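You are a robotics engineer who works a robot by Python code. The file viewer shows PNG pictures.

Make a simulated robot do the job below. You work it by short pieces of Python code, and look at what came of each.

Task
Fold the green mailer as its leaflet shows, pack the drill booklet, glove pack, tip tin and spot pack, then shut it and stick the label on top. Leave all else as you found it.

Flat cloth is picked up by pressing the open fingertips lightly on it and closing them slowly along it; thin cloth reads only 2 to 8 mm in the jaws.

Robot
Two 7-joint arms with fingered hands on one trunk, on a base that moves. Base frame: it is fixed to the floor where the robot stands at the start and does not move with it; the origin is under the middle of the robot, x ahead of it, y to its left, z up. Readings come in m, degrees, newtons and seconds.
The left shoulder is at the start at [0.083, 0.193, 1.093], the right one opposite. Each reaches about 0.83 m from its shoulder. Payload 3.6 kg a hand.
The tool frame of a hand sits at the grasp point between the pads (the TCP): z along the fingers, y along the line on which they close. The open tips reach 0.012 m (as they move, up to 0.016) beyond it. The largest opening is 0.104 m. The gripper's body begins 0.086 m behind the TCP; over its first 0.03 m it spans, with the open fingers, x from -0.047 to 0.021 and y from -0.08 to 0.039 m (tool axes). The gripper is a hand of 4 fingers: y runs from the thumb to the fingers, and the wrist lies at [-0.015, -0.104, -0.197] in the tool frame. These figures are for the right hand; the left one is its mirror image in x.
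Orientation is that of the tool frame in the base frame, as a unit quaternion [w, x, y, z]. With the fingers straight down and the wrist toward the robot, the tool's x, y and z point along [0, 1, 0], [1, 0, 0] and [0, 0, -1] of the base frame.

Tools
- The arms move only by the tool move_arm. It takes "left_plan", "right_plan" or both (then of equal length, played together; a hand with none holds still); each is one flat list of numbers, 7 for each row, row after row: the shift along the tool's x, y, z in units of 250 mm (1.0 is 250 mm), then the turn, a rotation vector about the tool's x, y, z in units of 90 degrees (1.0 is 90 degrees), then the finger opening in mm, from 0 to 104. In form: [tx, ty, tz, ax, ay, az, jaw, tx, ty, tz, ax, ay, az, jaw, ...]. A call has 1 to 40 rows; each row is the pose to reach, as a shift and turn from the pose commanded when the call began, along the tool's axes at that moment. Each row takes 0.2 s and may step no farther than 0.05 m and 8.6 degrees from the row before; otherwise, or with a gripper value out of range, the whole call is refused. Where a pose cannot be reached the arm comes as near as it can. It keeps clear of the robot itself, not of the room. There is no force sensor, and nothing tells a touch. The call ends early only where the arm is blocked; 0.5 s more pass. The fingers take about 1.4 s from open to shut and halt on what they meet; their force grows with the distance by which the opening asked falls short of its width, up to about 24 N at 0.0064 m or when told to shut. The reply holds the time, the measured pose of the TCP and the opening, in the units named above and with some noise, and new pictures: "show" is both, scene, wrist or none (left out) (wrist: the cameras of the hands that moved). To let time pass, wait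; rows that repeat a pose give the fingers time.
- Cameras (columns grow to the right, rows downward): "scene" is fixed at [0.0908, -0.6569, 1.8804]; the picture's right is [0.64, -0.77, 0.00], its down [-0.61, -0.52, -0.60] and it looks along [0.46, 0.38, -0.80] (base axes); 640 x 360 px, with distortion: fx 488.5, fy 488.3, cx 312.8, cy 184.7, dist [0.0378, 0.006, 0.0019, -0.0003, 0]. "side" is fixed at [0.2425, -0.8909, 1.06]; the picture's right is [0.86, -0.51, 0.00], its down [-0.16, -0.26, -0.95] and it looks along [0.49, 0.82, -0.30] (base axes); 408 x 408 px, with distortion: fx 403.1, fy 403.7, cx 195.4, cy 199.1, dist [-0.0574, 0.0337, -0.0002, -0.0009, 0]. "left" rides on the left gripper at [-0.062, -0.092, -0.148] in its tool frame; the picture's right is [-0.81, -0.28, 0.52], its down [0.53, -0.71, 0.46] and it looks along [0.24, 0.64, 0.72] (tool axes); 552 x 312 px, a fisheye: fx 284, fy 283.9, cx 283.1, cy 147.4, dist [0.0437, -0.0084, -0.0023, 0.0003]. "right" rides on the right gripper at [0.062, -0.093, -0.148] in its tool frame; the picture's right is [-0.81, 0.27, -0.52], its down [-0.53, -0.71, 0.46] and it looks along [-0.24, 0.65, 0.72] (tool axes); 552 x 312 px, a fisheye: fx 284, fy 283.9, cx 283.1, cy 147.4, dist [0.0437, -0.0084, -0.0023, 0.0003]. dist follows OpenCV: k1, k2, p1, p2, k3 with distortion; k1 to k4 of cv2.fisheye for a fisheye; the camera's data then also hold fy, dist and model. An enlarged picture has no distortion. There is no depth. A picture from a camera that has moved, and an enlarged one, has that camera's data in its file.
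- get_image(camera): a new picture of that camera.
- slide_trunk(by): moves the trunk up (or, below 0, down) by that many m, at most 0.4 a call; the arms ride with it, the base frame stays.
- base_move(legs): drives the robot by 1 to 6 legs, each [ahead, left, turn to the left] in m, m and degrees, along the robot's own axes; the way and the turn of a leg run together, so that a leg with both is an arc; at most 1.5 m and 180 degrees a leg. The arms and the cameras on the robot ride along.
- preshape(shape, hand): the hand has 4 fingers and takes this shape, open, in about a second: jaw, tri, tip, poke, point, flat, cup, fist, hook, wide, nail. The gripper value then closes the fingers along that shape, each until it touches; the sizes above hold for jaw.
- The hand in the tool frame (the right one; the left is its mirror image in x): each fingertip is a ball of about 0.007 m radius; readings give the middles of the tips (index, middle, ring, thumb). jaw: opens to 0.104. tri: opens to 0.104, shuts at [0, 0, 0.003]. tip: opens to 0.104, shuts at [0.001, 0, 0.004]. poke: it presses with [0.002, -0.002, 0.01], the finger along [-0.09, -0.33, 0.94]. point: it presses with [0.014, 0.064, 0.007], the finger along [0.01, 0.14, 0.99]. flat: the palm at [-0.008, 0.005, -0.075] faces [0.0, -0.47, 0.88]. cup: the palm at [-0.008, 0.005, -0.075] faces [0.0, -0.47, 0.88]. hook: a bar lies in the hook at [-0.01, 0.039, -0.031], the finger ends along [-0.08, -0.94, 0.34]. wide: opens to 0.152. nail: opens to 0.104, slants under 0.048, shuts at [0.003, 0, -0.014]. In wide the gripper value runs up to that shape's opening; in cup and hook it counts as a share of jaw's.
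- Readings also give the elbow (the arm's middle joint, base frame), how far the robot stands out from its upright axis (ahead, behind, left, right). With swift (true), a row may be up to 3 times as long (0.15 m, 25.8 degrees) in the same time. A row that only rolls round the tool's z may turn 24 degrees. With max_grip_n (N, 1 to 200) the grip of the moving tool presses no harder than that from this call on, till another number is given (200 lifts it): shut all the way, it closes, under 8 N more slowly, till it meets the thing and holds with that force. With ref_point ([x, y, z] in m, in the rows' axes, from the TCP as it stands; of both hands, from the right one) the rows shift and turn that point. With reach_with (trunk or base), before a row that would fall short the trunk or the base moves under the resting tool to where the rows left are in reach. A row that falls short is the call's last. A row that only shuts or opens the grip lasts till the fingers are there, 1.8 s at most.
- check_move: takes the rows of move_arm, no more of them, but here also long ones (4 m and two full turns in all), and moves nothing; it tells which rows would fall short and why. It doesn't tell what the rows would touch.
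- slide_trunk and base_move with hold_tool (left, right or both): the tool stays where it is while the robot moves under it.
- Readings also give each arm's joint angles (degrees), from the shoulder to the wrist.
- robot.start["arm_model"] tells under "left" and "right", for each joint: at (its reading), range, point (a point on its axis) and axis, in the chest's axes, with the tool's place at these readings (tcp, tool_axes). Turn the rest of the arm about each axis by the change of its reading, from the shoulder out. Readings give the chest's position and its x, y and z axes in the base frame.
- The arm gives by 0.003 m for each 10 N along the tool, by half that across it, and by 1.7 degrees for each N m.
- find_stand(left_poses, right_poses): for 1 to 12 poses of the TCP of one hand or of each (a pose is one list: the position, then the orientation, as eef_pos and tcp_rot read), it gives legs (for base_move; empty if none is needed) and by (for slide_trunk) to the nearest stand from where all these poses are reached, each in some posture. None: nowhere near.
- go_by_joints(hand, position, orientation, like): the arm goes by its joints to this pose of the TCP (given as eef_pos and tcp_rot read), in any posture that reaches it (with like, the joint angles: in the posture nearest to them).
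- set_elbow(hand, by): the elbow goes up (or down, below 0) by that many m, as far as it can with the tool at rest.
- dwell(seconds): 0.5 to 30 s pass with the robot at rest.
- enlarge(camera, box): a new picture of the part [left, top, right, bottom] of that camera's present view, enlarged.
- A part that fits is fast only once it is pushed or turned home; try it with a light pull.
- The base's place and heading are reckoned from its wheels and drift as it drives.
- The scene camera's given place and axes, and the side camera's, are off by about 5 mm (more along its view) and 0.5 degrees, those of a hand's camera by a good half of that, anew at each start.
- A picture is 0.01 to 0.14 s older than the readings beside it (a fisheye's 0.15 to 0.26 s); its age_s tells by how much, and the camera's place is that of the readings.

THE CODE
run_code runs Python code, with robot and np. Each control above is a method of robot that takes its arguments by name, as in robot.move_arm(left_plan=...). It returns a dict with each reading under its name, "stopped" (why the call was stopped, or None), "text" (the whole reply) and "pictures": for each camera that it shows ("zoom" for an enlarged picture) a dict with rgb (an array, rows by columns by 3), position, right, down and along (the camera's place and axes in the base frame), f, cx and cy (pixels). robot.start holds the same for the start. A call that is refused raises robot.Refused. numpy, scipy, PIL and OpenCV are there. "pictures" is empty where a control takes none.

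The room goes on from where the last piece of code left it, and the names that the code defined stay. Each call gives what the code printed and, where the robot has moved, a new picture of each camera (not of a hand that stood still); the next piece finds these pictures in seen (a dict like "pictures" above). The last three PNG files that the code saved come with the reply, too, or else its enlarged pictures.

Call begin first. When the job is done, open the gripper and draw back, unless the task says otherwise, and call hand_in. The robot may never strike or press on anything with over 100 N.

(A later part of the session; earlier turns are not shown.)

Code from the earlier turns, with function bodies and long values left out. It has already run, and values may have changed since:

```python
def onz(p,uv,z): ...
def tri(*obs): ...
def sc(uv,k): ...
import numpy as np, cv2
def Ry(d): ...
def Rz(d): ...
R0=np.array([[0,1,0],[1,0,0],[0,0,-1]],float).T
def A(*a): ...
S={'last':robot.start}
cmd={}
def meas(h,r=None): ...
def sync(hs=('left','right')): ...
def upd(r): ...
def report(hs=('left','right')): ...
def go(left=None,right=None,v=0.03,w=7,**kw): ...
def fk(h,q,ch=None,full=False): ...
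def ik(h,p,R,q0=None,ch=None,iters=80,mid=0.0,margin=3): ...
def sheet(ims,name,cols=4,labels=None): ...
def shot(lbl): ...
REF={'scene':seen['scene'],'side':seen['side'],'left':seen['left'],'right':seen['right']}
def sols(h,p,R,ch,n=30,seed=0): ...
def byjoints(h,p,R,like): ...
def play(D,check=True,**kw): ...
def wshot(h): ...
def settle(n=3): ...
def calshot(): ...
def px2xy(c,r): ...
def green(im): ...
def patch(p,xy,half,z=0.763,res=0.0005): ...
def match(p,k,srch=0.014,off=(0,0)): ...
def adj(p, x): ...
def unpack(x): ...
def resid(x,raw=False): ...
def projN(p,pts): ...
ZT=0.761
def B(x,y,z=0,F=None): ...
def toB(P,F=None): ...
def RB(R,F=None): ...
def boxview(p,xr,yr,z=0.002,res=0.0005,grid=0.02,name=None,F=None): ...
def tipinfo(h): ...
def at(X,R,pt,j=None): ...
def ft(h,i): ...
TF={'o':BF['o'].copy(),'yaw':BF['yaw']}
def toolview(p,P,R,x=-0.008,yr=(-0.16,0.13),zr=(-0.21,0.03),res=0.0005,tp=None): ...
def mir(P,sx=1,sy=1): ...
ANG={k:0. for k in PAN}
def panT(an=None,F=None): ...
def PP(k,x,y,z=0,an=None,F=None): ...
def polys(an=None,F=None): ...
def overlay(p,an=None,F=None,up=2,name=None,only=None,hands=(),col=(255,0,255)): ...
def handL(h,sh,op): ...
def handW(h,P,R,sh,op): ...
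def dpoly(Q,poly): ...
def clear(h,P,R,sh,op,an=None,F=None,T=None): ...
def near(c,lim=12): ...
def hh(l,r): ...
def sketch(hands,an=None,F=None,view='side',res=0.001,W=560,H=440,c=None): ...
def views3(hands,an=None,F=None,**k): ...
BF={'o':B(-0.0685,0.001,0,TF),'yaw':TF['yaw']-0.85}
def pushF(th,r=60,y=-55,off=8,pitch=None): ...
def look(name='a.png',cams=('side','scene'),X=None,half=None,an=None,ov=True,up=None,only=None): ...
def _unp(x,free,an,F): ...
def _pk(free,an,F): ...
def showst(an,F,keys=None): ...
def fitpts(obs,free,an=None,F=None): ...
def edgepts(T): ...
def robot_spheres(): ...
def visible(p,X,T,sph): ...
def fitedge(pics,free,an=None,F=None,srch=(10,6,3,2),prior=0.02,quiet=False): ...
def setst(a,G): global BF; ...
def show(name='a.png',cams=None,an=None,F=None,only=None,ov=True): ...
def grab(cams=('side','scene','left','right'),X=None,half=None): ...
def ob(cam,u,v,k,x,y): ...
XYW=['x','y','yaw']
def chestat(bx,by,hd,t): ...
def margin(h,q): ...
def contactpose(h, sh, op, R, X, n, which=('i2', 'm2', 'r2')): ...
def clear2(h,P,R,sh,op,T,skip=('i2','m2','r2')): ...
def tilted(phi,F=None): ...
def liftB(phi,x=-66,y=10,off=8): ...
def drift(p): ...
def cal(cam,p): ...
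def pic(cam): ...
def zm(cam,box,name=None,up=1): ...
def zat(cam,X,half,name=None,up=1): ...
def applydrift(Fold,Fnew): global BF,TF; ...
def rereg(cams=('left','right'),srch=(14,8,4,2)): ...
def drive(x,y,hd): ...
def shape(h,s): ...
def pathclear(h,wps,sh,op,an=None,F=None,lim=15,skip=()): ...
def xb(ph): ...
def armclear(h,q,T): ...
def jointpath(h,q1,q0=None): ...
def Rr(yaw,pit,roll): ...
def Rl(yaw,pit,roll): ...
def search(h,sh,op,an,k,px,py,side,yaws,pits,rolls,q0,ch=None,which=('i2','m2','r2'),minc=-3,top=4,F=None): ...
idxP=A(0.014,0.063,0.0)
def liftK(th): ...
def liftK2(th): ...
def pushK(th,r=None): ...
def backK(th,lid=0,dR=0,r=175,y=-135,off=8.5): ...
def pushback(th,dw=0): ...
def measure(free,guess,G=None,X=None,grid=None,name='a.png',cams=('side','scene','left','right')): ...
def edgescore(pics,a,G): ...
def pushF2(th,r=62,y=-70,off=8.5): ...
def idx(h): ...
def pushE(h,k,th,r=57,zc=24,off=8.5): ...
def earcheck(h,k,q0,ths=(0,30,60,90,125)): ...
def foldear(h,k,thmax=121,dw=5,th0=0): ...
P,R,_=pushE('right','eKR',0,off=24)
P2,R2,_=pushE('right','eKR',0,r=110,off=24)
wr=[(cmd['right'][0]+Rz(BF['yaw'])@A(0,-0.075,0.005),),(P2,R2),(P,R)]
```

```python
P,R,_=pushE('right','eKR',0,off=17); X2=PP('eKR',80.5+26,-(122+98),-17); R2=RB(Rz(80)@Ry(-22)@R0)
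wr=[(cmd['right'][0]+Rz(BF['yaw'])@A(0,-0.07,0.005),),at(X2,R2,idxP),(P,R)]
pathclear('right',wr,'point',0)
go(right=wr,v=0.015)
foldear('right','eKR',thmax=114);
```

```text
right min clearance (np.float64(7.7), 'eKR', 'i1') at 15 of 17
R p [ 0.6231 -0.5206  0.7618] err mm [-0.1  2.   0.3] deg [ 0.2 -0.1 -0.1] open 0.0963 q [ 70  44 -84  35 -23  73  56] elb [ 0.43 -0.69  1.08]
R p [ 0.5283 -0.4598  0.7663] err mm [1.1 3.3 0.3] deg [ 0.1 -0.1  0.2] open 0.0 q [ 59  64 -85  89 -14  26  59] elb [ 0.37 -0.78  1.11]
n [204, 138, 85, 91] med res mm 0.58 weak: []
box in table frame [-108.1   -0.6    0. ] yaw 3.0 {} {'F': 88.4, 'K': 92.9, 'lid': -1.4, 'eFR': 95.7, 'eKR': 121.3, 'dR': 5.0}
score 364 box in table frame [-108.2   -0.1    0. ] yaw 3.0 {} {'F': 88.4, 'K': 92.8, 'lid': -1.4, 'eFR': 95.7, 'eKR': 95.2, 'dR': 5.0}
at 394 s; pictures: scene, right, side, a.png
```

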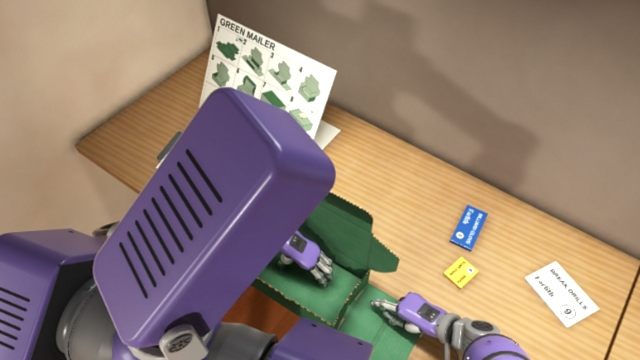

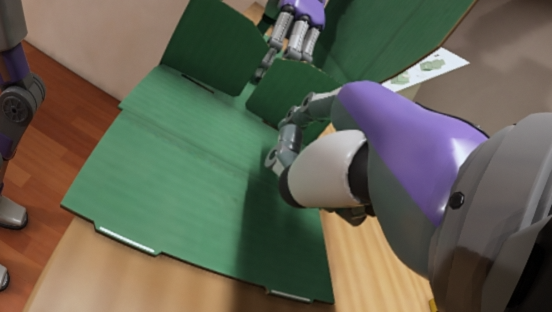

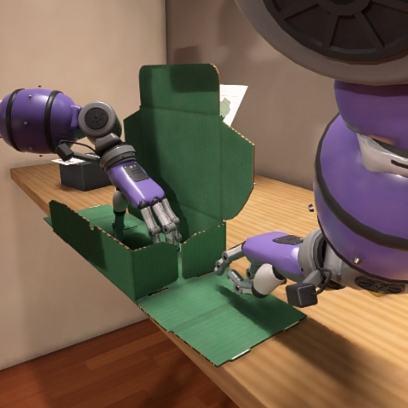

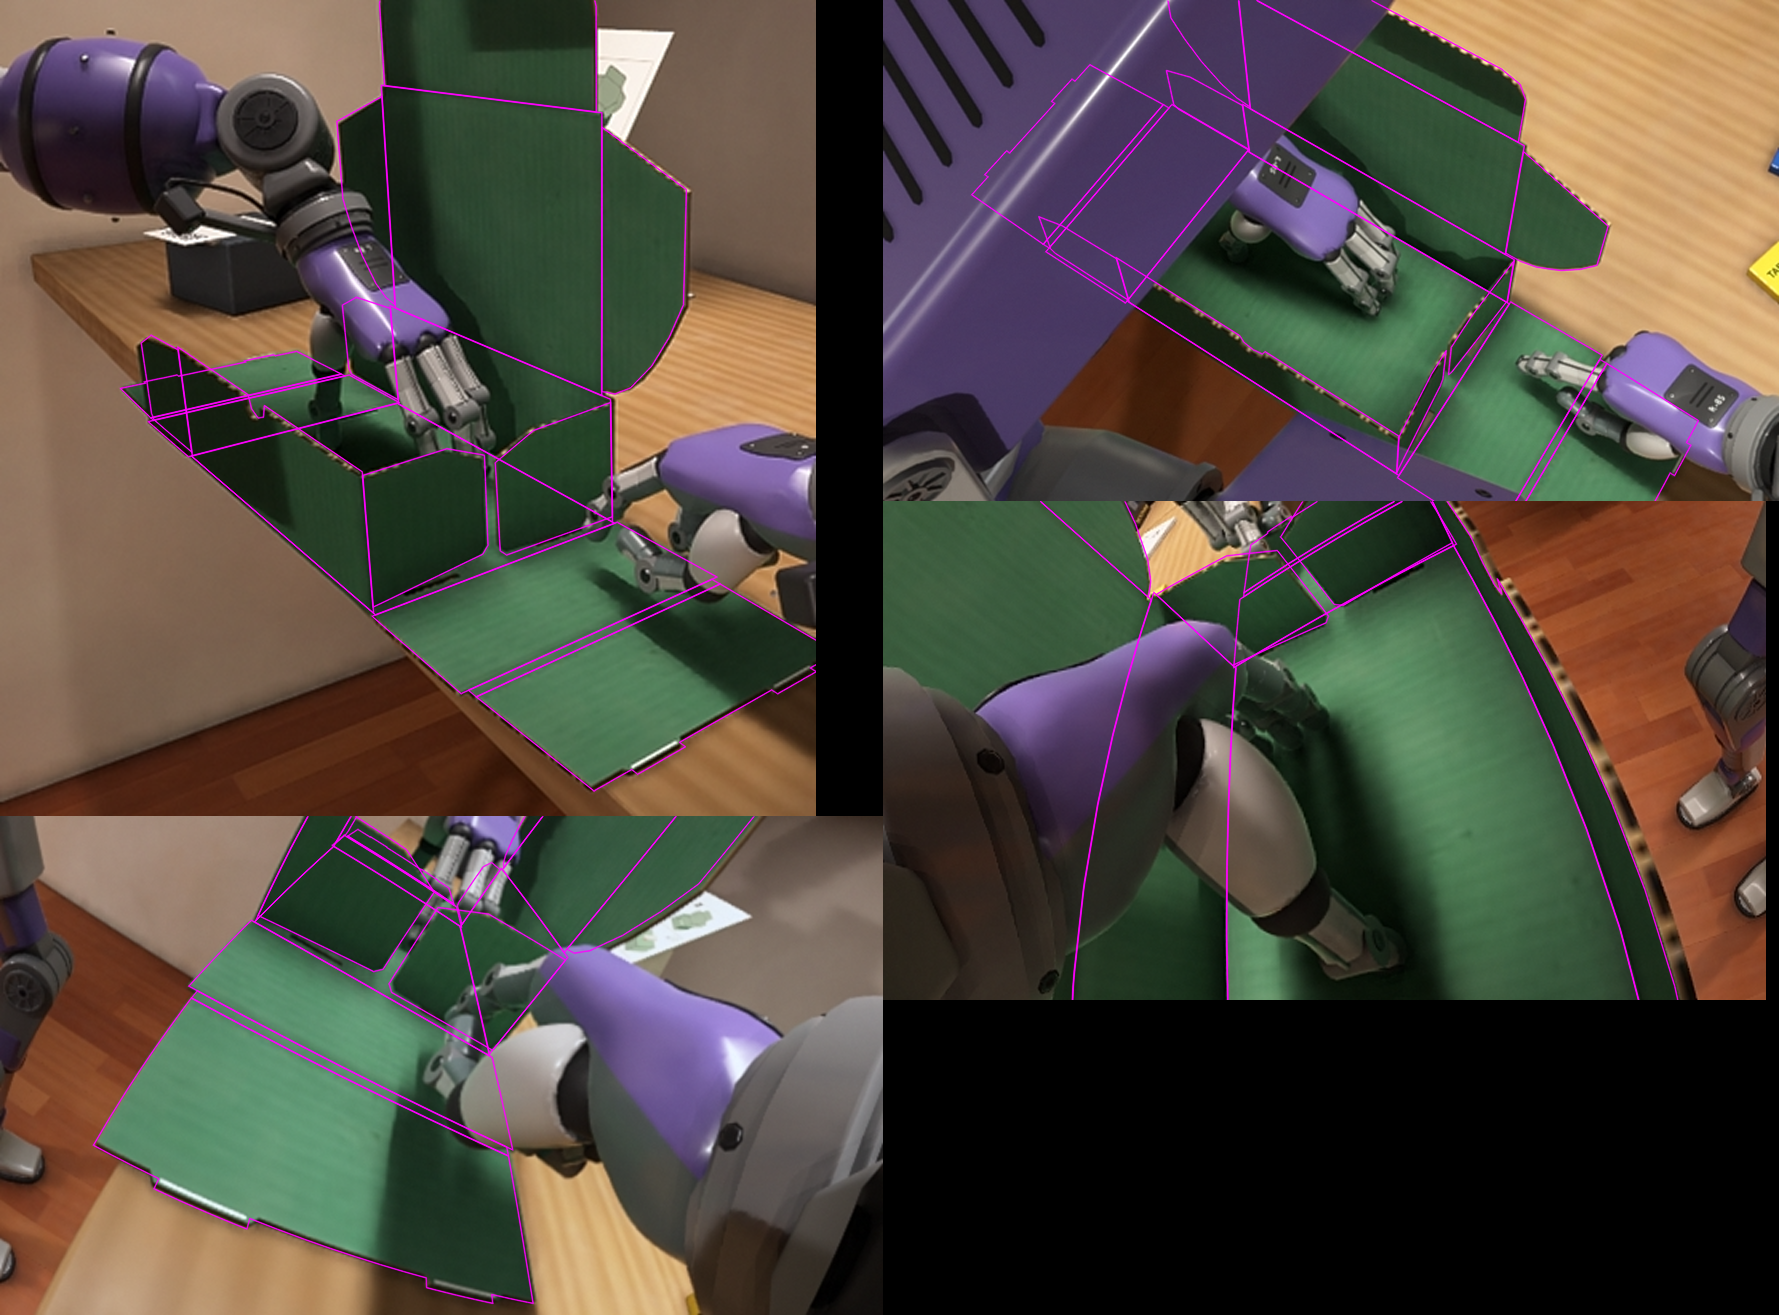

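```python
pl=cal('scene',REF['label'])
b=onz(pl,sc((720,625),2),ZT)[0]; b2=onz(pl,sc((919,355),2),ZT)[0]
for z in (0.82,0.825,0.83,0.835): print(z,onz(pl,sc((672,468),2),z)[0]-b, onz(pl,sc((877,187),2),z)[0]-b2)
ZH=0.829
HOLD=np.array([toB(onz(pl,sc(u,2),ZH)[0],TF) for u in ((522,65),(877,187),(672,468),(305,328))]); print(HOLD*1000)
LAB=np.array([toB(onz(pl,sc(u,2),ZH+0.002)[0],TF) for u in ((529,142),(765,226),(539,528),(292,436))]); print(LAB*1000)
ps=cal('scene',REF['scene']); pd=cal('side',REF['side'])
LEAF=np.array([toB(tri((ps,a_),(pd,b_))[0],TF) for a_,b_ in (((218,14),(163,83)),((337,70),(248,86)),((304,168),(200,194)),((199,106),(127,165)))]); print(LEAF*1000)
print(toB(BF['o'],TF))
```

```text
0.82 [0.0046 0.0079 0.059 ] [0.0067 0.0109 0.059 ]
0.825 [0.0026 0.0042 0.064 ] [0.0041 0.007  0.064 ]
0.83 [0.0005 0.0004 0.069 ] [0.0016 0.0031 0.069 ]
0.835 [-0.0015 -0.0033  0.074 ] [-0.0009 -0.0008  0.074 ]
[[ 26.1793 566.627   68.    ]
 [ 52.1588 454.0227  68.    ]
 [-53.1449 429.0672  68.    ]
 [-77.4989 543.6322  68.    ]]
[[   5.6113  542.1827   70.    ]
 [  22.232   467.4465   70.    ]
 [ -89.2664  441.4405   70.    ]
 [-106.3904  516.7815   70.    ]]
[[321.1971 646.5106 261.2881]
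 [323.2711 225.6247 263.3848]
 [172.9166 223.9814   4.4986]
 [179.0867 653.5859  -1.7647]]
[-0.1082 -0.0001  0.    ]
at 394 s; pictures: none, as the robot has not moved
```

```python
def obsclear(Cc,rr):
    Q=toB(Cc,TF); out=[]
    poly=np.array([[26,567],[52,454],[-20,440],[-89,441],[-106,517],[-77,544]],float)[::-1]
    poly=np.array([[26,567],[52,454],[-53,429],[-89,441],[-106,517],[-77,544]],float)
    Qh=Q.copy(); Qh[:,2]=np.maximum(0,Q[:,2]-0.071); d=dpoly(Qh,poly)-rr; out.append((round(float(d.min())*1000,1),'holder',int(d.argmin())))
    o=A(0.173,0.224,0); u=A(0.150,0,0.263); L=np.linalg.norm(u); u/=L; v=A(0,1,0); n=np.cross(u,v)
    Ql=(Q-o)@np.array([u,v,n]).T; d=dpoly(Ql,[(0,0),(L*1000,0),(L*1000,430),(0,430)])-rr; out.append((round(float(d.min())*1000,1),'leaflet',int(d.argmin())))
    return min(out)
_clear2=clear2
def clear2(h,P,R,sh,op,T,skip=('i2','m2','r2')):
    c=_clear2(h,P,R,sh,op,T,skip); Cc,rr,nm=handW(h,P,R,sh,op); o=obsclear(Cc,rr)
    return min((float(c[0]),)+c[1:],(o[0],o[1],str(nm[o[2]])))
wl=[(cmd['left'][0]+[0,0,0.015],),(cmd['left'][0]+[-0.01,0,0.11],),(B(-0.07,0.19,0.15),RB(Rz(-35)@R0))]
pathclear('left',wl,'jaw',104,skip=('m2','t2','i2'))
wr=[(cmd['right'][0]+[-0.02,-0.03,0.04],),(B(-0.06,-0.23,0.14),RB(Rz(45)@R0))]
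pathclear('right',wr,'point',0)
go(left=wl[:1],v=0.005,quiet=True); go(left=wl[1:],right=wr,v=0.02)
shape('right','jaw'); shape('left','point')
drive(0.045,-0.29,3)
```

```text
left min clearance (11.8, 'base', 'r2') at 0 of 21
right min clearance (29.4, 'SR', 'i2') at 0 of 13
L p [ 0.3878 -0.1161  0.909 ] err mm [-2.2  3.6 -2. ] deg [ 0.   0.  -0.2] open 0.1012 q [ 42  66 -41 131  57 -55   7] elb [0.05 0.09 1.11]
R p [ 0.4494 -0.5346  0.9007] err mm [ 1.5  1.2 -0.3] deg [ 0.1 -0.  -0.2] open 0.096 q [-24 133 -18 141 -38 -33 133] elb [ 0.42 -0.73  1.37]
None [0.0413, -0.2931, 3.4]
at 409 s; pictures: scene, right, left, side
```

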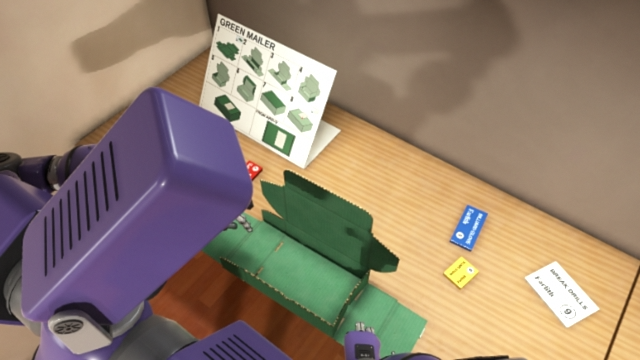

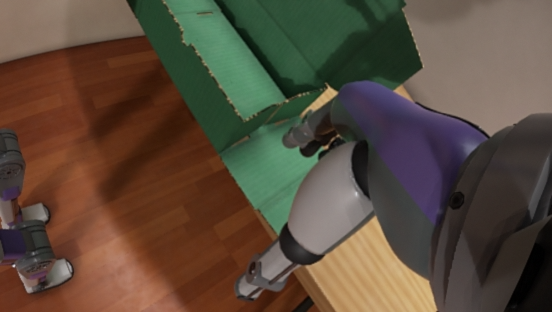

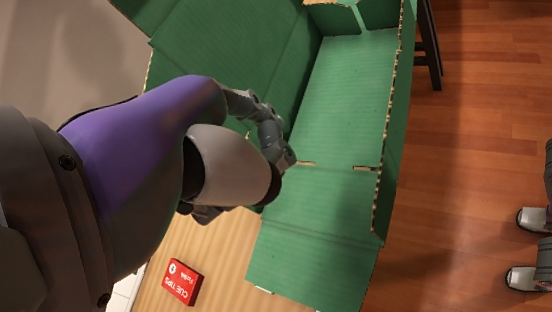

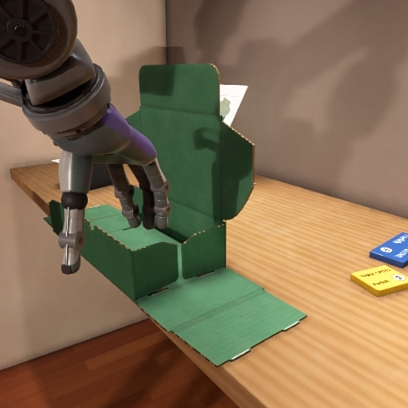

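```python
rereg(srch=(8,4,2)); report()
def reposture(h,p,R,q0,dry=False):
    q,e=ik(h,p,R,q0,mid=0.3); print(np.round(q),e); qa=np.array(S['last'][h+'_joint angles']); T=panT(); best=(1e9,)
    for t in np.linspace(0,1,25):
        qq=qa+(q-qa)*t; P,Rq=fk(h,qq); best=min(best,clear2(h,P,Rq,S['last'][h+'_shape'],S['last'][h+'_opening']*1000,T,()),armclear(h,qq,T))
    print('swing clearance',best)
    if not dry and best[0]>40 and e<1e-3: byjoints(h,p,R,q); settle(1); sync([h])
    else: print('not moved')
go(right=[(B(-0.10,-0.30,0.24),RB(Rz(45)@Ry(-10)@R0))])
reposture('right',B(-0.08,-0.30,0.24),RB(Rz(55)@Ry(-10)@R0),[45,55,-30,115,80,-65,-20])
```

```text
n [209, 278] med res mm 0.54 weak: []
box in table frame [-108.1   -0.2    0. ] yaw 2.8 {} {'F': 88.4, 'K': 92.8, 'lid': -1.4, 'eFR': 95.7, 'eKR': 95.2, 'dR': 5.0}
n [195, 168] med res mm 0.64 weak: []
box in table frame [-108.6   -0.1    0. ] yaw 3.4 {} {'F': 88.4, 'K': 92.8, 'lid': -1.4, 'eFR': 95.7, 'eKR': 95.2, 'dR': 5.0}
drift step [-0.5  0.1  0. ] 0.55
L p [ 0.4072 -0.1042  0.9094] err mm [0. 0. 0.] deg [0. 0. 0.] open 0.0001 q [ 42  66 -41 131  57 -55   7] elb [0.14 0.18 1.11]
R p [ 0.3586 -0.5243  0.9013] err mm [0. 0. 0.] deg [0. 0. 0.] open 0.098 q [-23 133 -18 142 -38 -33 134] elb [ 0.28 -0.71  1.37]
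R p [ 0.4192 -0.6099  0.9981] err mm [ 0.6  0.5 -2.9] deg [-0.2 -0.1  0.2] open 0.098 q [ 56 107 -59 120 -40  30 112] elb [ 0.1  -0.79  1.3 ]
[ 77.  98. -71. 112. 133. -46. -67.] 1.001449391552218e-06
swing clearance (125.3, 'dR', 'r2')
R p [ 0.4386 -0.6078  1.0012] err mm [0. 0. 0.] deg [0. 0. 0.] open 0.098 q [ 73  99 -66 113 134 -46 -67] elb [ 0.12 -0.8   1.26]
at 415 s; pictures: scene, right, side, 558_zoom.png, 559_zoom.png
```

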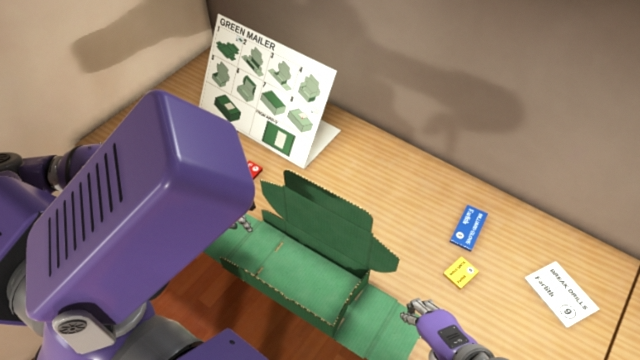

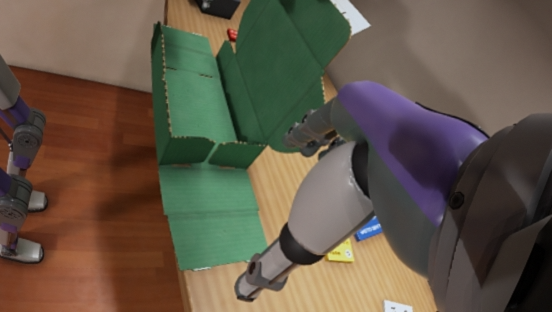

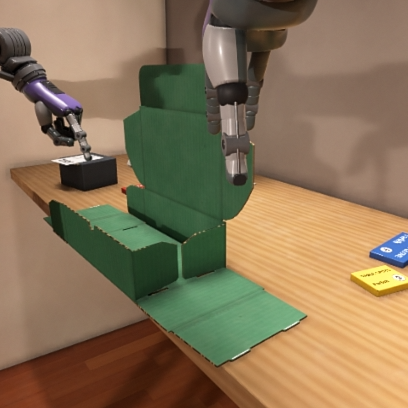

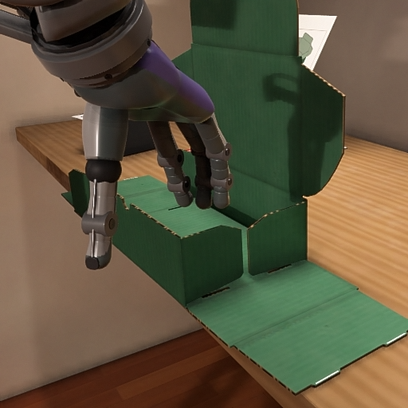

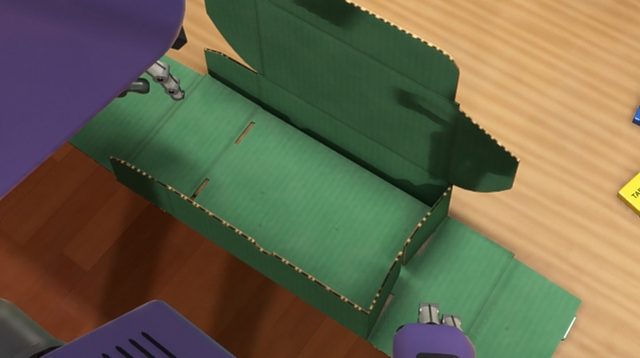

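```python
r=upd(robot.set_elbow(hand='right',by=-0.12)); report(['right'])
RR=RB(Rz(76)@R0); PR=B(-0.002,-0.015,0.013)
wr=[(B(-0.04,-0.12,0.16),RR),(PR+[-0.005,0,0.10],RR),(PR+[0,0,0.012],RR)]
pathclear('right',wr,'jaw',104,skip=('m2','t2','i2')); print(near(clear('right',PR,RR,'jaw',104),25))
go(right=wr,v=0.02); go(right=[(PR+[0,0,-0.007],RR)],v=0.003); print(tipinfo('right'))
def pushE(h,k,th,r=57,zc=24,off=8.5):
    sy=-1 if k[2]=='R' else 1; sx=-1 if k[1]=='F' else 1
    X=PP(k,sx*(80.5+zc),sy*(122+r),-off,{k:th})
    yaw=np.interp(th,[0,60,125],[30,65,90]) if k[1]=='F' else np.interp(th,[0,50,125],[90,82,72])
    pit=-22 if k[1]=='F' else np.interp(th,[0,60],[-9,-20])
    R=RB(Rz(-sy*yaw)@Ry(pit)@R0); return at(X,R,idx(h))
def earcheck(h,k,q0,ths=(0,30,60,90,120)):
    o='left' if h=='right' else 'right'
    for th in ths:
        P,R,_=pushE(h,k,th); q,e=ik(h,P,R,q0,mid=0.1); a={k:th}
        print(k,th,near(clear(h,P,R,'point',0,a)),obsclear(*handW(h,P,R,'point',0)[:2])[:2],np.round(q),round(e,4),armclear(h,q,panT(a)),'| other',near(clear(o,*meas(o),'jaw',100,a),15))
earcheck('left','eFL',[10,30,-30,100,60,-30,-30]); ANG['eFL']=90
earcheck('left','eKL',[50,30,-30,70,100,-60,-70]); ANG['eFL']=0
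```

```text
R p [ 0.4377 -0.6085  0.9999] err mm [-1.2 -0.6 -0.9] deg [ 0.   0.  -0.1] open 0.098 q [ 167  106 -145  113  114  -63  -53] elb [ 0.1  -0.79  1.16]
right min clearance (15.8, 'base', 'r2') at 28 of 29
base:-0(m2) table:2(m2)
R p [ 0.4788 -0.315   0.7852] err mm [-1.8  0.5 -0.8] deg [0.  0.1 0.4] open 0.098 q [ 101   34 -123   93  104  -18  -37] elb [ 0.38 -0.62  1.16]
R p [ 0.478  -0.3131  0.7735] err mm [-2.6  2.4  6.5] deg [ 1.1 -0.5  0.1] open 0.0969 q [  97   34 -120   90  105  -17  -41] elb [ 0.37 -0.62  1.15]
tipsZ [ 9.4  9.8 13.  10.9] local [ 56.3   4.2  56.7   3.9  59.5   0.9 -59.8   0.4]
eFL 0 eFL:-0(i2) (238.9, 'holder') [-21.  33.  -6. 120.  36. -14. -18.] 0.0 (195, 'eFL') | other base:0(t2) table:2(t2)
eFL 30 eFL:-0(i2) (192.9, 'holder') [ -2.  55. -22. 111.  93. -12. -62.] 0.0 (157, 'IL') | other base:0(t2) table:2(t2)
eFL 60 eFL:-0(i2) (131.1, 'holder') [ 12.  45. -17.  97. 100. -43. -78.] 0.0 (118, 'table') | other base:0(t2) table:2(t2)
eFL 90 eFL:-0(i2) (98.0, 'holder') [ 25.  40. -23.  88. 100. -55. -83.] 0.0 (103, 'table') | other base:0(t2) table:2(t2)
eFL 120 eFL:-0(i2) (96.4, 'holder') [ 36.  36. -30.  80. 100. -64. -88.] 0.0 (102, 'table') | other base:0(t2) table:2(t2)
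eKL 0 eKL:0(i2) (86.0, 'holder') [ 63.  30. -37.  45.  94. -77. -97.] 0.0 (136, 'dL') | other base:0(t2) table:2(t2)
eKL 30 eKL:0(i2) (61.8, 'holder') [ 51.  35. -30.  59.  97. -73. -93.] 0.0 (128, 'table') | other base:0(t2) table:2(t2)
eKL 60 eKL:-0(i2) (53.5, 'holder') [ 40.  35. -23.  68.  99. -68. -91.] 0.0 (106, 'table') | other base:0(t2) table:2(t2)
eKL 90 eKL:-0(i2) (78.4, 'holder') [ 35.  35. -24.  78.  96. -60. -83.] 0.0 (106, 'table') | other base:0(t2) table:2(t2)
eKL 120 eKL:-0(i2) (106.1, 'holder') [ 33.  35. -26.  83.  92. -53. -76.] 0.0 (106, 'table') | other base:0(t2) table:2(t2)
at 425 s; pictures: scene, right, side
```

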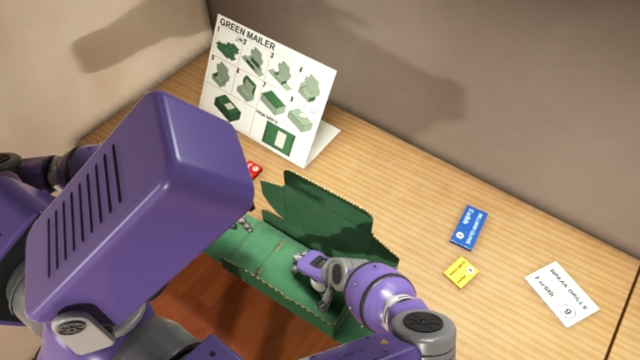

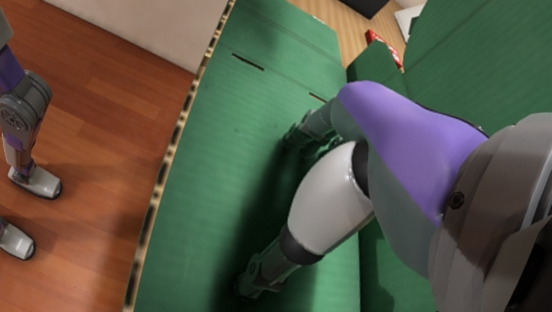

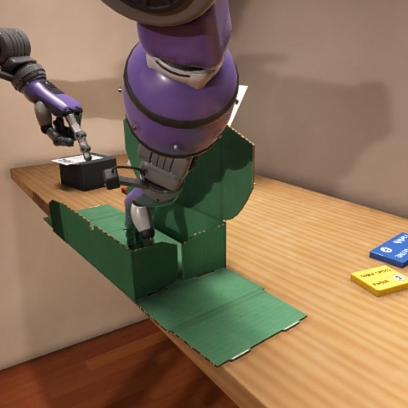

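```python
P,R,_=pushE('left','eFL',0,off=25)
wl=[(P+[-0.01,0.02,0.11],R),(P,R)]
pathclear('left',wl,'point',0)
go(left=wl,v=0.02)
foldear('left','eFL',thmax=115);
```

```text
left min clearance (16.2, 'eFL', 'i2') at 16 of 17
L p [ 0.3036 -0.1022  0.7617] err mm [-1.3 -1.9 -0.2] deg [ 0.3 -0.   0. ] open 0.0001 q [-12  57 -33 121 -59 -22  91] elb [-0.01  0.15  1.07]
L p [ 0.4433 -0.139   0.7642] err mm [-1.3 -0.2  0.1] deg [-0.2 -0.3  0.2] open 0.096 q [ 45  47 -52  82 -62  49  87] elb [0.18 0.12 1.03]
n [232, 180, 123, 103] med res mm 0.59 weak: []
box in table frame [-109.4   -0.5    0. ] yaw 2.5 {} {'F': 92.6, 'K': 92.8, 'lid': -1.4, 'eFL': 116.4, 'eFR': 95.7, 'eKR': 95.2, 'dR': 5.0}
score 405 box in table frame [-109.2   -1.2    0. ] yaw 2.5 {} {'F': 90.6, 'K': 92.8, 'lid': -1.4, 'eFL': 88.7, 'eFR': 95.7, 'eKR': 95.2, 'dR': 5.0}
at 447 s; pictures: scene, right, left, side, a.png
```

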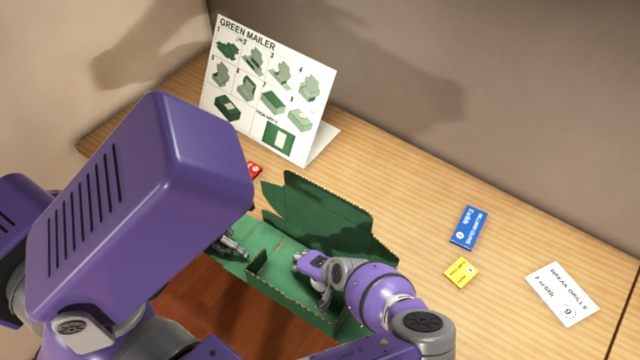

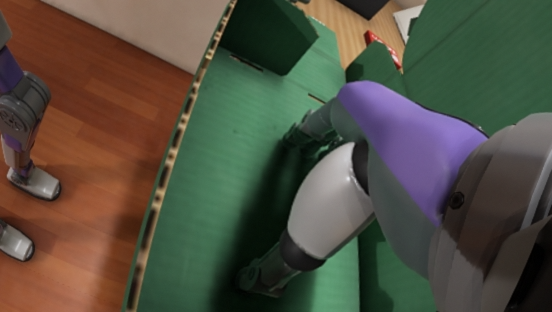

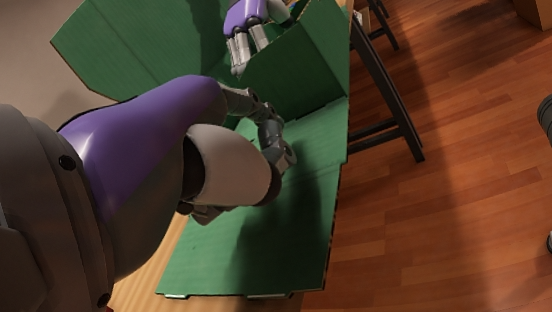

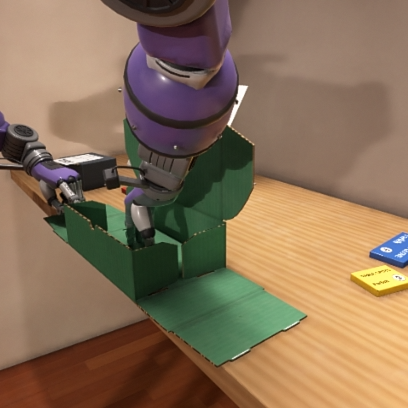

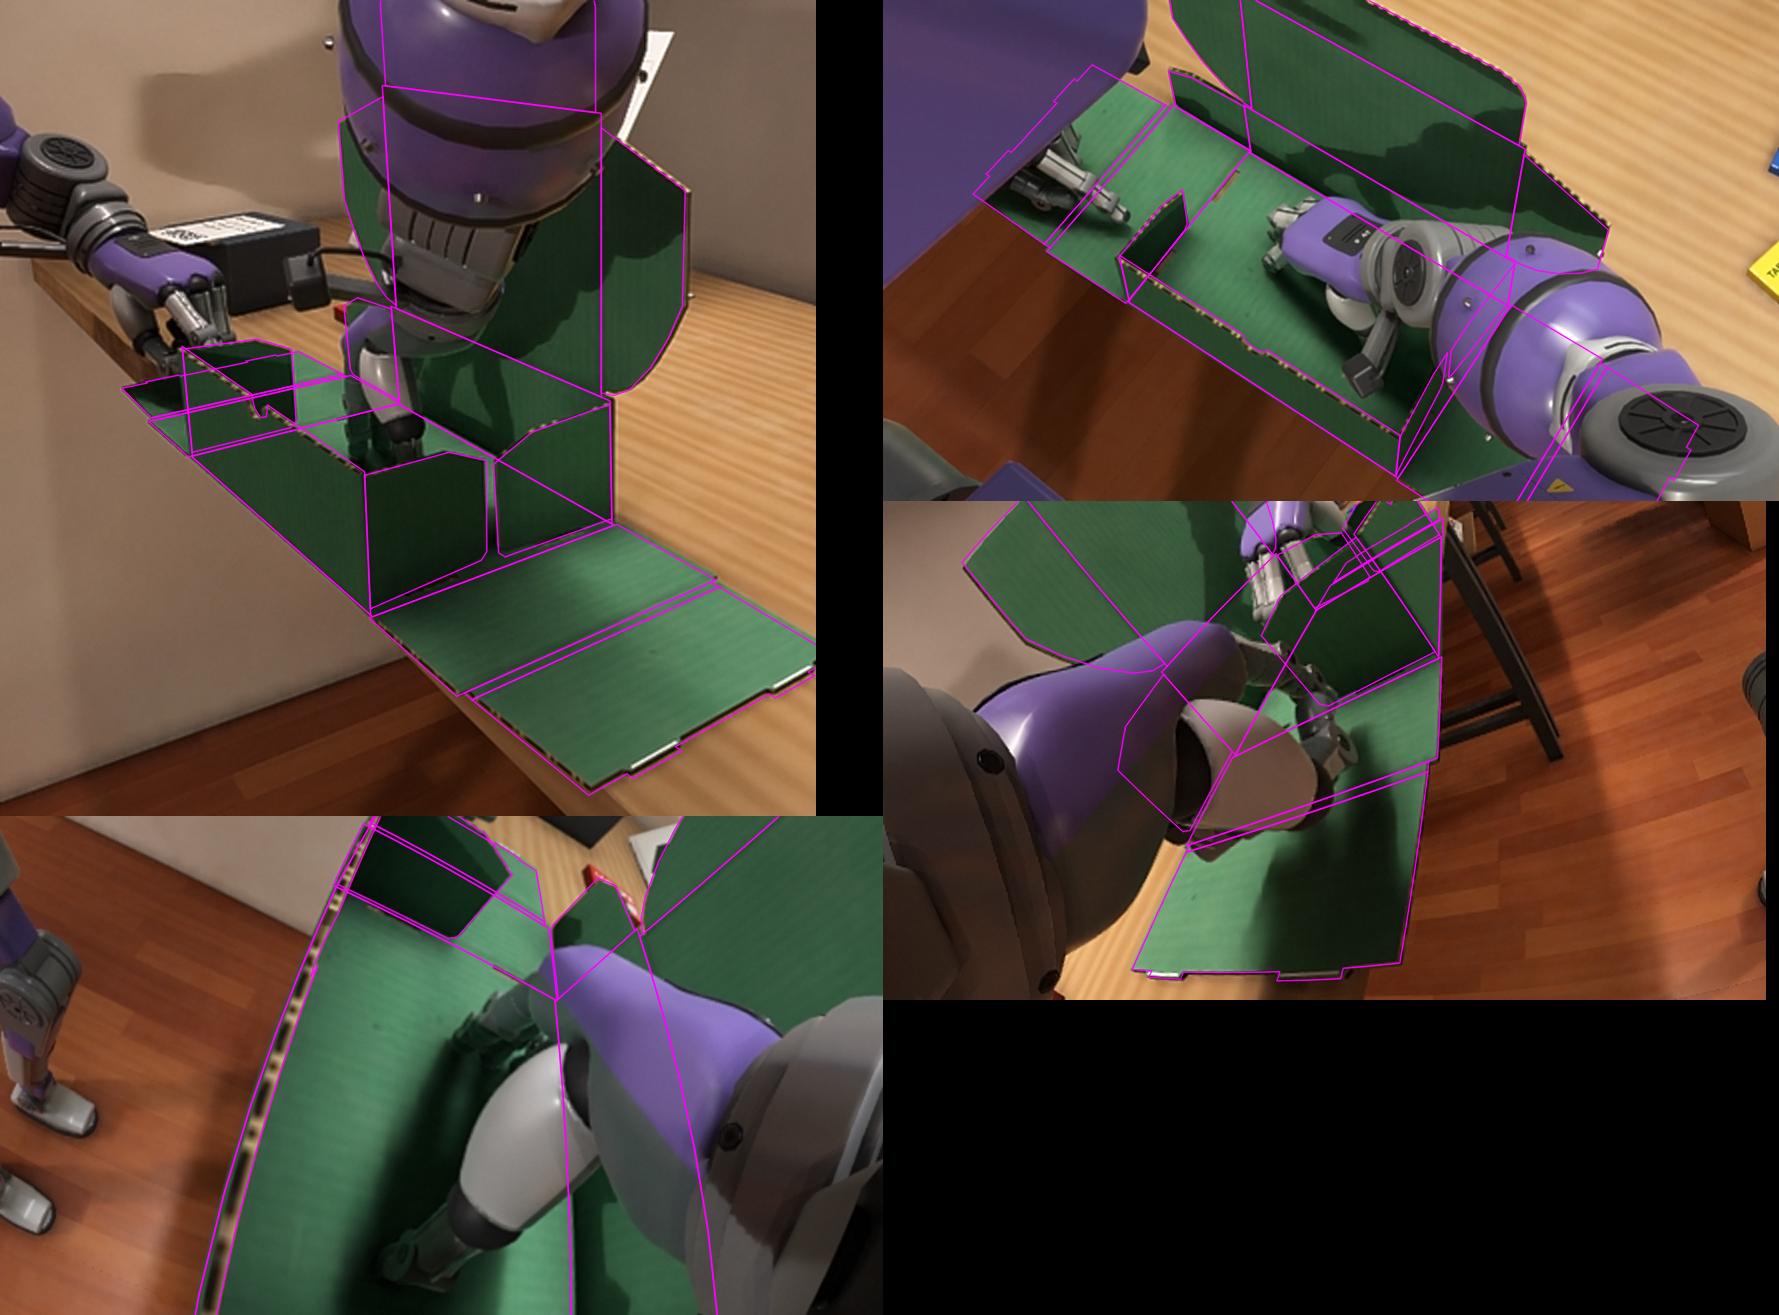

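```python
P,R,_=pushE('left','eKL',0,off=17); X2=PP('eKL',80.5+26,(122+98),-17); R2=RB(Rz(-80)@Ry(-9)@R0)
wl=[(cmd['left'][0]+Rz(BF['yaw'])@A(0,0.06,0.01),),at(X2,R2,idx('left')),(P,R)]
pathclear('left',wl,'point',0)
go(left=wl,v=0.015)
foldear('left','eKL',thmax=114);
```

```text
left min clearance (9.0, 'eKL', 'i2') at 16 of 18
L p [ 0.5609 -0.0494  0.7784] err mm [-0.4 -0.2  1.3] deg [0.  0.1 0.2] open 0.096 q [ 71  32 -56  41 -70  72  81] elb [0.29 0.06 1.07]
L p [ 0.4797 -0.1308  0.7627] err mm [-0.9  2.2  0.8] deg [ 0.1 -0.  -0.1] open 0.096 q [ 45  46 -50  83 -68  40  99] elb [0.18 0.12 1.03]
n [231, 187, 58, 72] med res mm 0.62 weak: []
box in table frame [-109.1   -0.6    0. ] yaw 2.6 {} {'F': 90.6, 'K': 92.7, 'lid': -1.4, 'eFL': 88.7, 'eKL': 115.5, 'eFR': 95.7, 'eKR': 95.2, 'dR': 5.0}
score 379 box in table frame [-109.    -0.7    0. ] yaw 2.6 {} {'F': 90.6, 'K': 92.6, 'lid': -1.4, 'eFL': 88.7, 'eKL': 93.0, 'eFR': 95.7, 'eKR': 95.2, 'dR': 5.0}
at 469 s; pictures: scene, left, side, a.png
```

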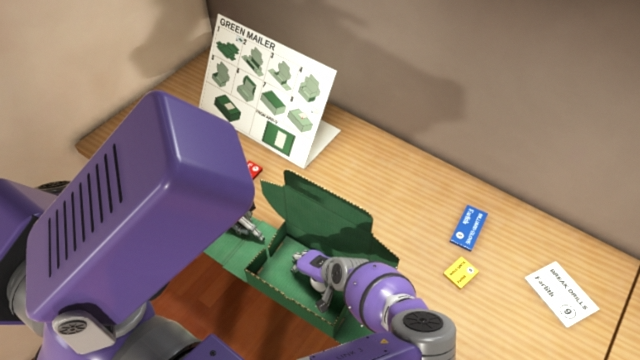

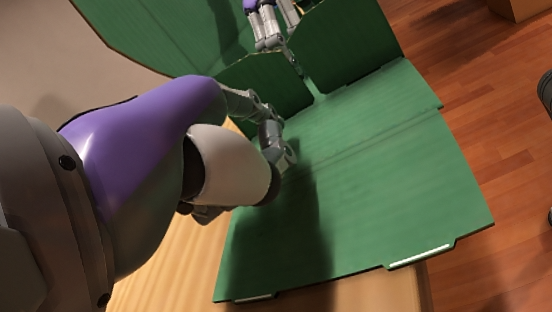

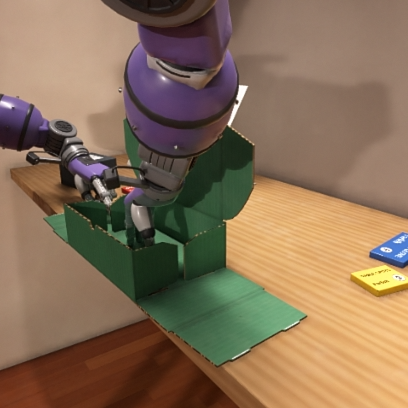

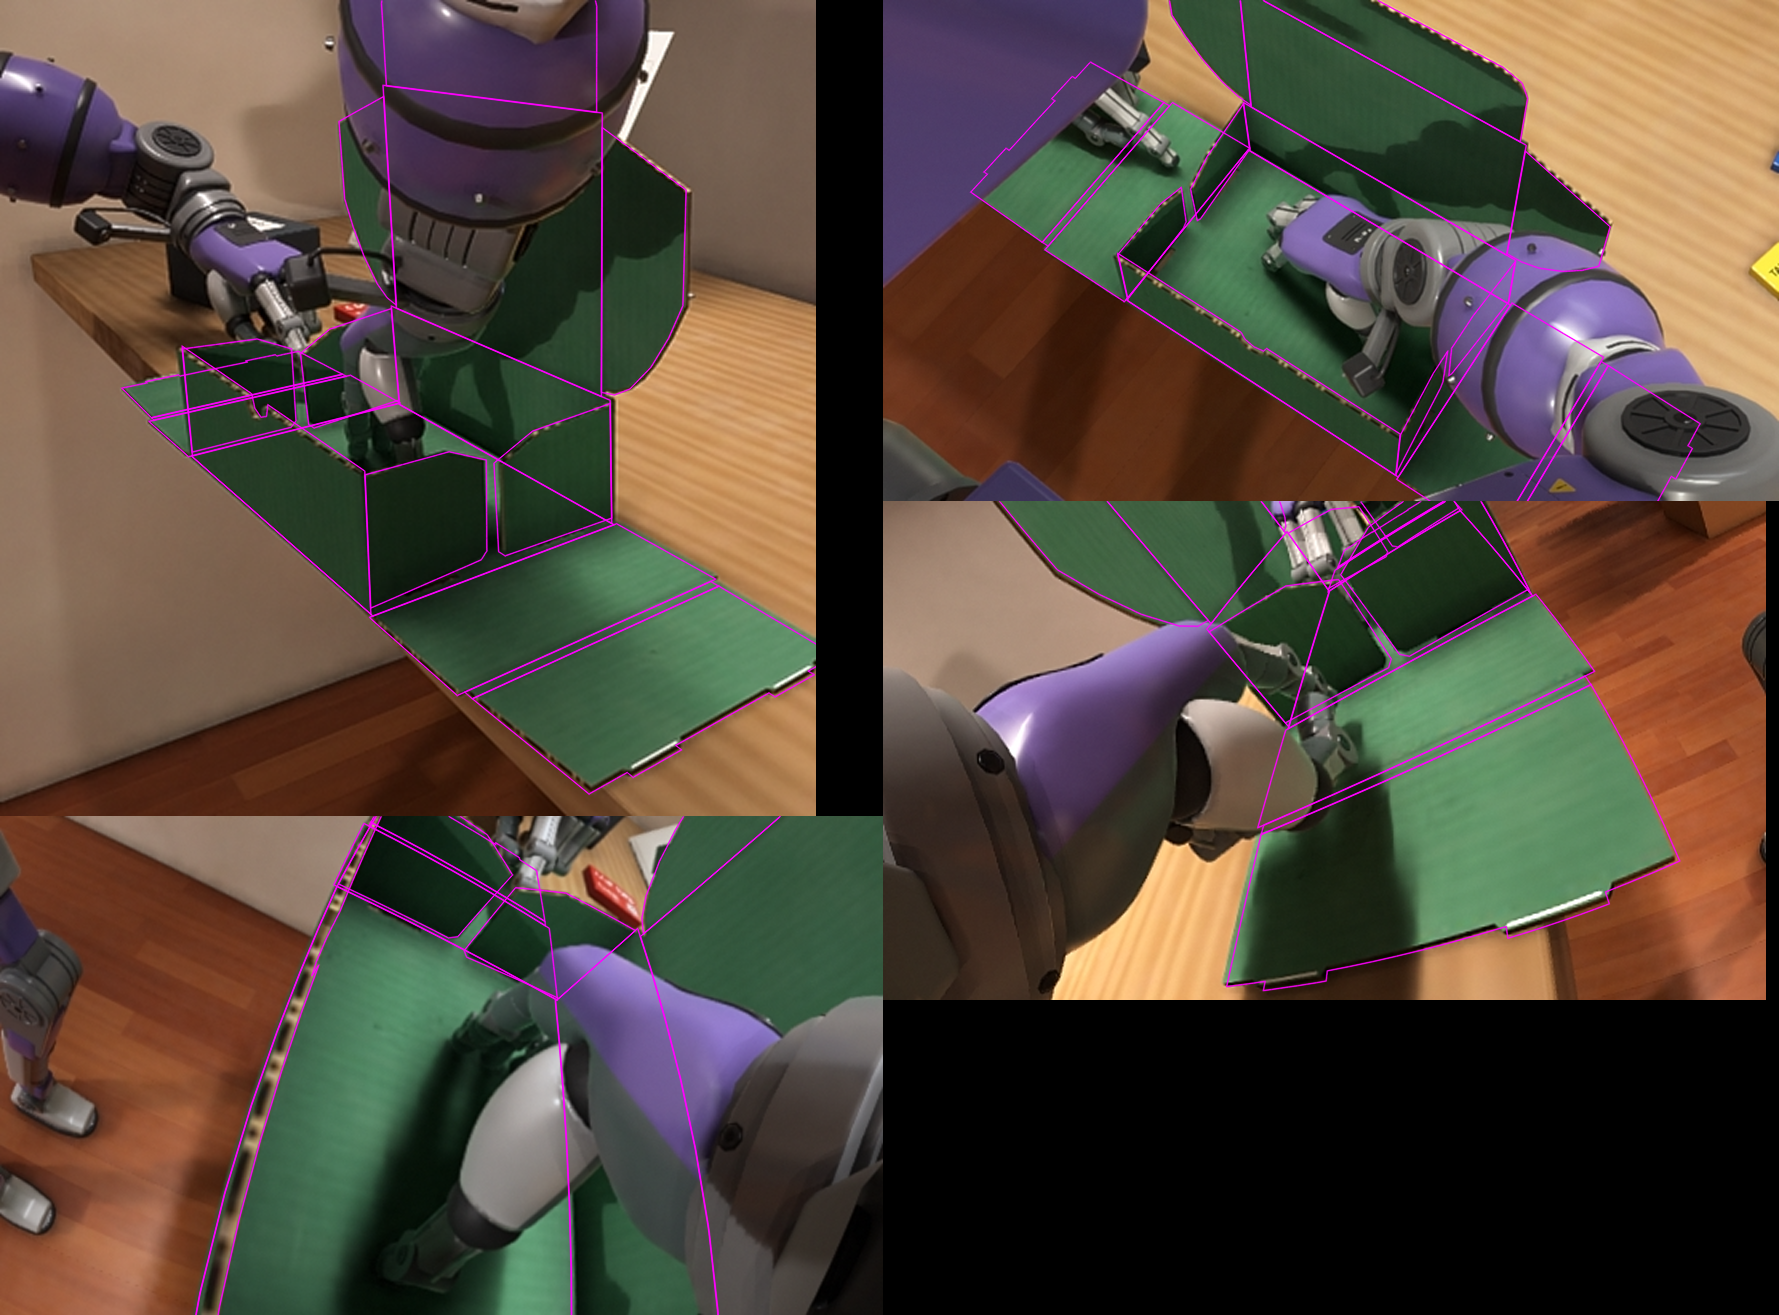

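```python
def backKL(th,off=8.0,r=150,y=100):
    return at(PP('lid',80.5+r,y,off,{'K':th}),RB(Rz(-50)@Ry(-35)@R0),idx('left'))
P,R,_=backKL(92.6,off=25)
wl=[(cmd['left'][0]+Rz(BF['yaw'])@A(-0.03,0.03,0.06),),(P+Rz(BF['yaw'])@A(-0.03,0.05,0.0),R),(P,R)]
pathclear('left',wl,'point',0); print(hh((*backKL(86)[:2],'point',0),(*meas('right'),'jaw',100)))
go(left=wl,v=0.02)
go(left=[backKL(93),backKL(86.5)],v=0.004); go(left=[backKL(90,off=25)],v=0.008,quiet=True)
measure(XYW+['K','lid','F','eKL','eFL'],{'K':88});
```

```text
left min clearance (16.5, 'lid', 'i2') at 14 of 15
(100, 'i2', 'palm')
L p [ 0.492  -0.1519  0.8742] err mm [ 1.7 -1.6 -1.2] deg [ 0.1 -0.3  0.1] open 0.0 q [ 46  62 -61 111 -50  -2 102] elb [0.15 0.17 1.08]
L p [ 0.5227 -0.1482  0.876 ] err mm [-0.4 -1.8 -0.3] deg [ 0.1 -0.2 -0.1] open 0.0 q [ 52  59 -64 105 -48   2 102] elb [0.17 0.16 1.08]
score 455 box in table frame [-109.4   -0.     0. ] yaw 2.6 {} {'F': 90.8, 'K': 85.7, 'lid': 2.5, 'eFL': 90.2, 'eKL': 88.8, 'eFR': 95.7, 'eKR': 95.2, 'dR': 5.0}
at 478 s; pictures: scene, left, side, a.png
```

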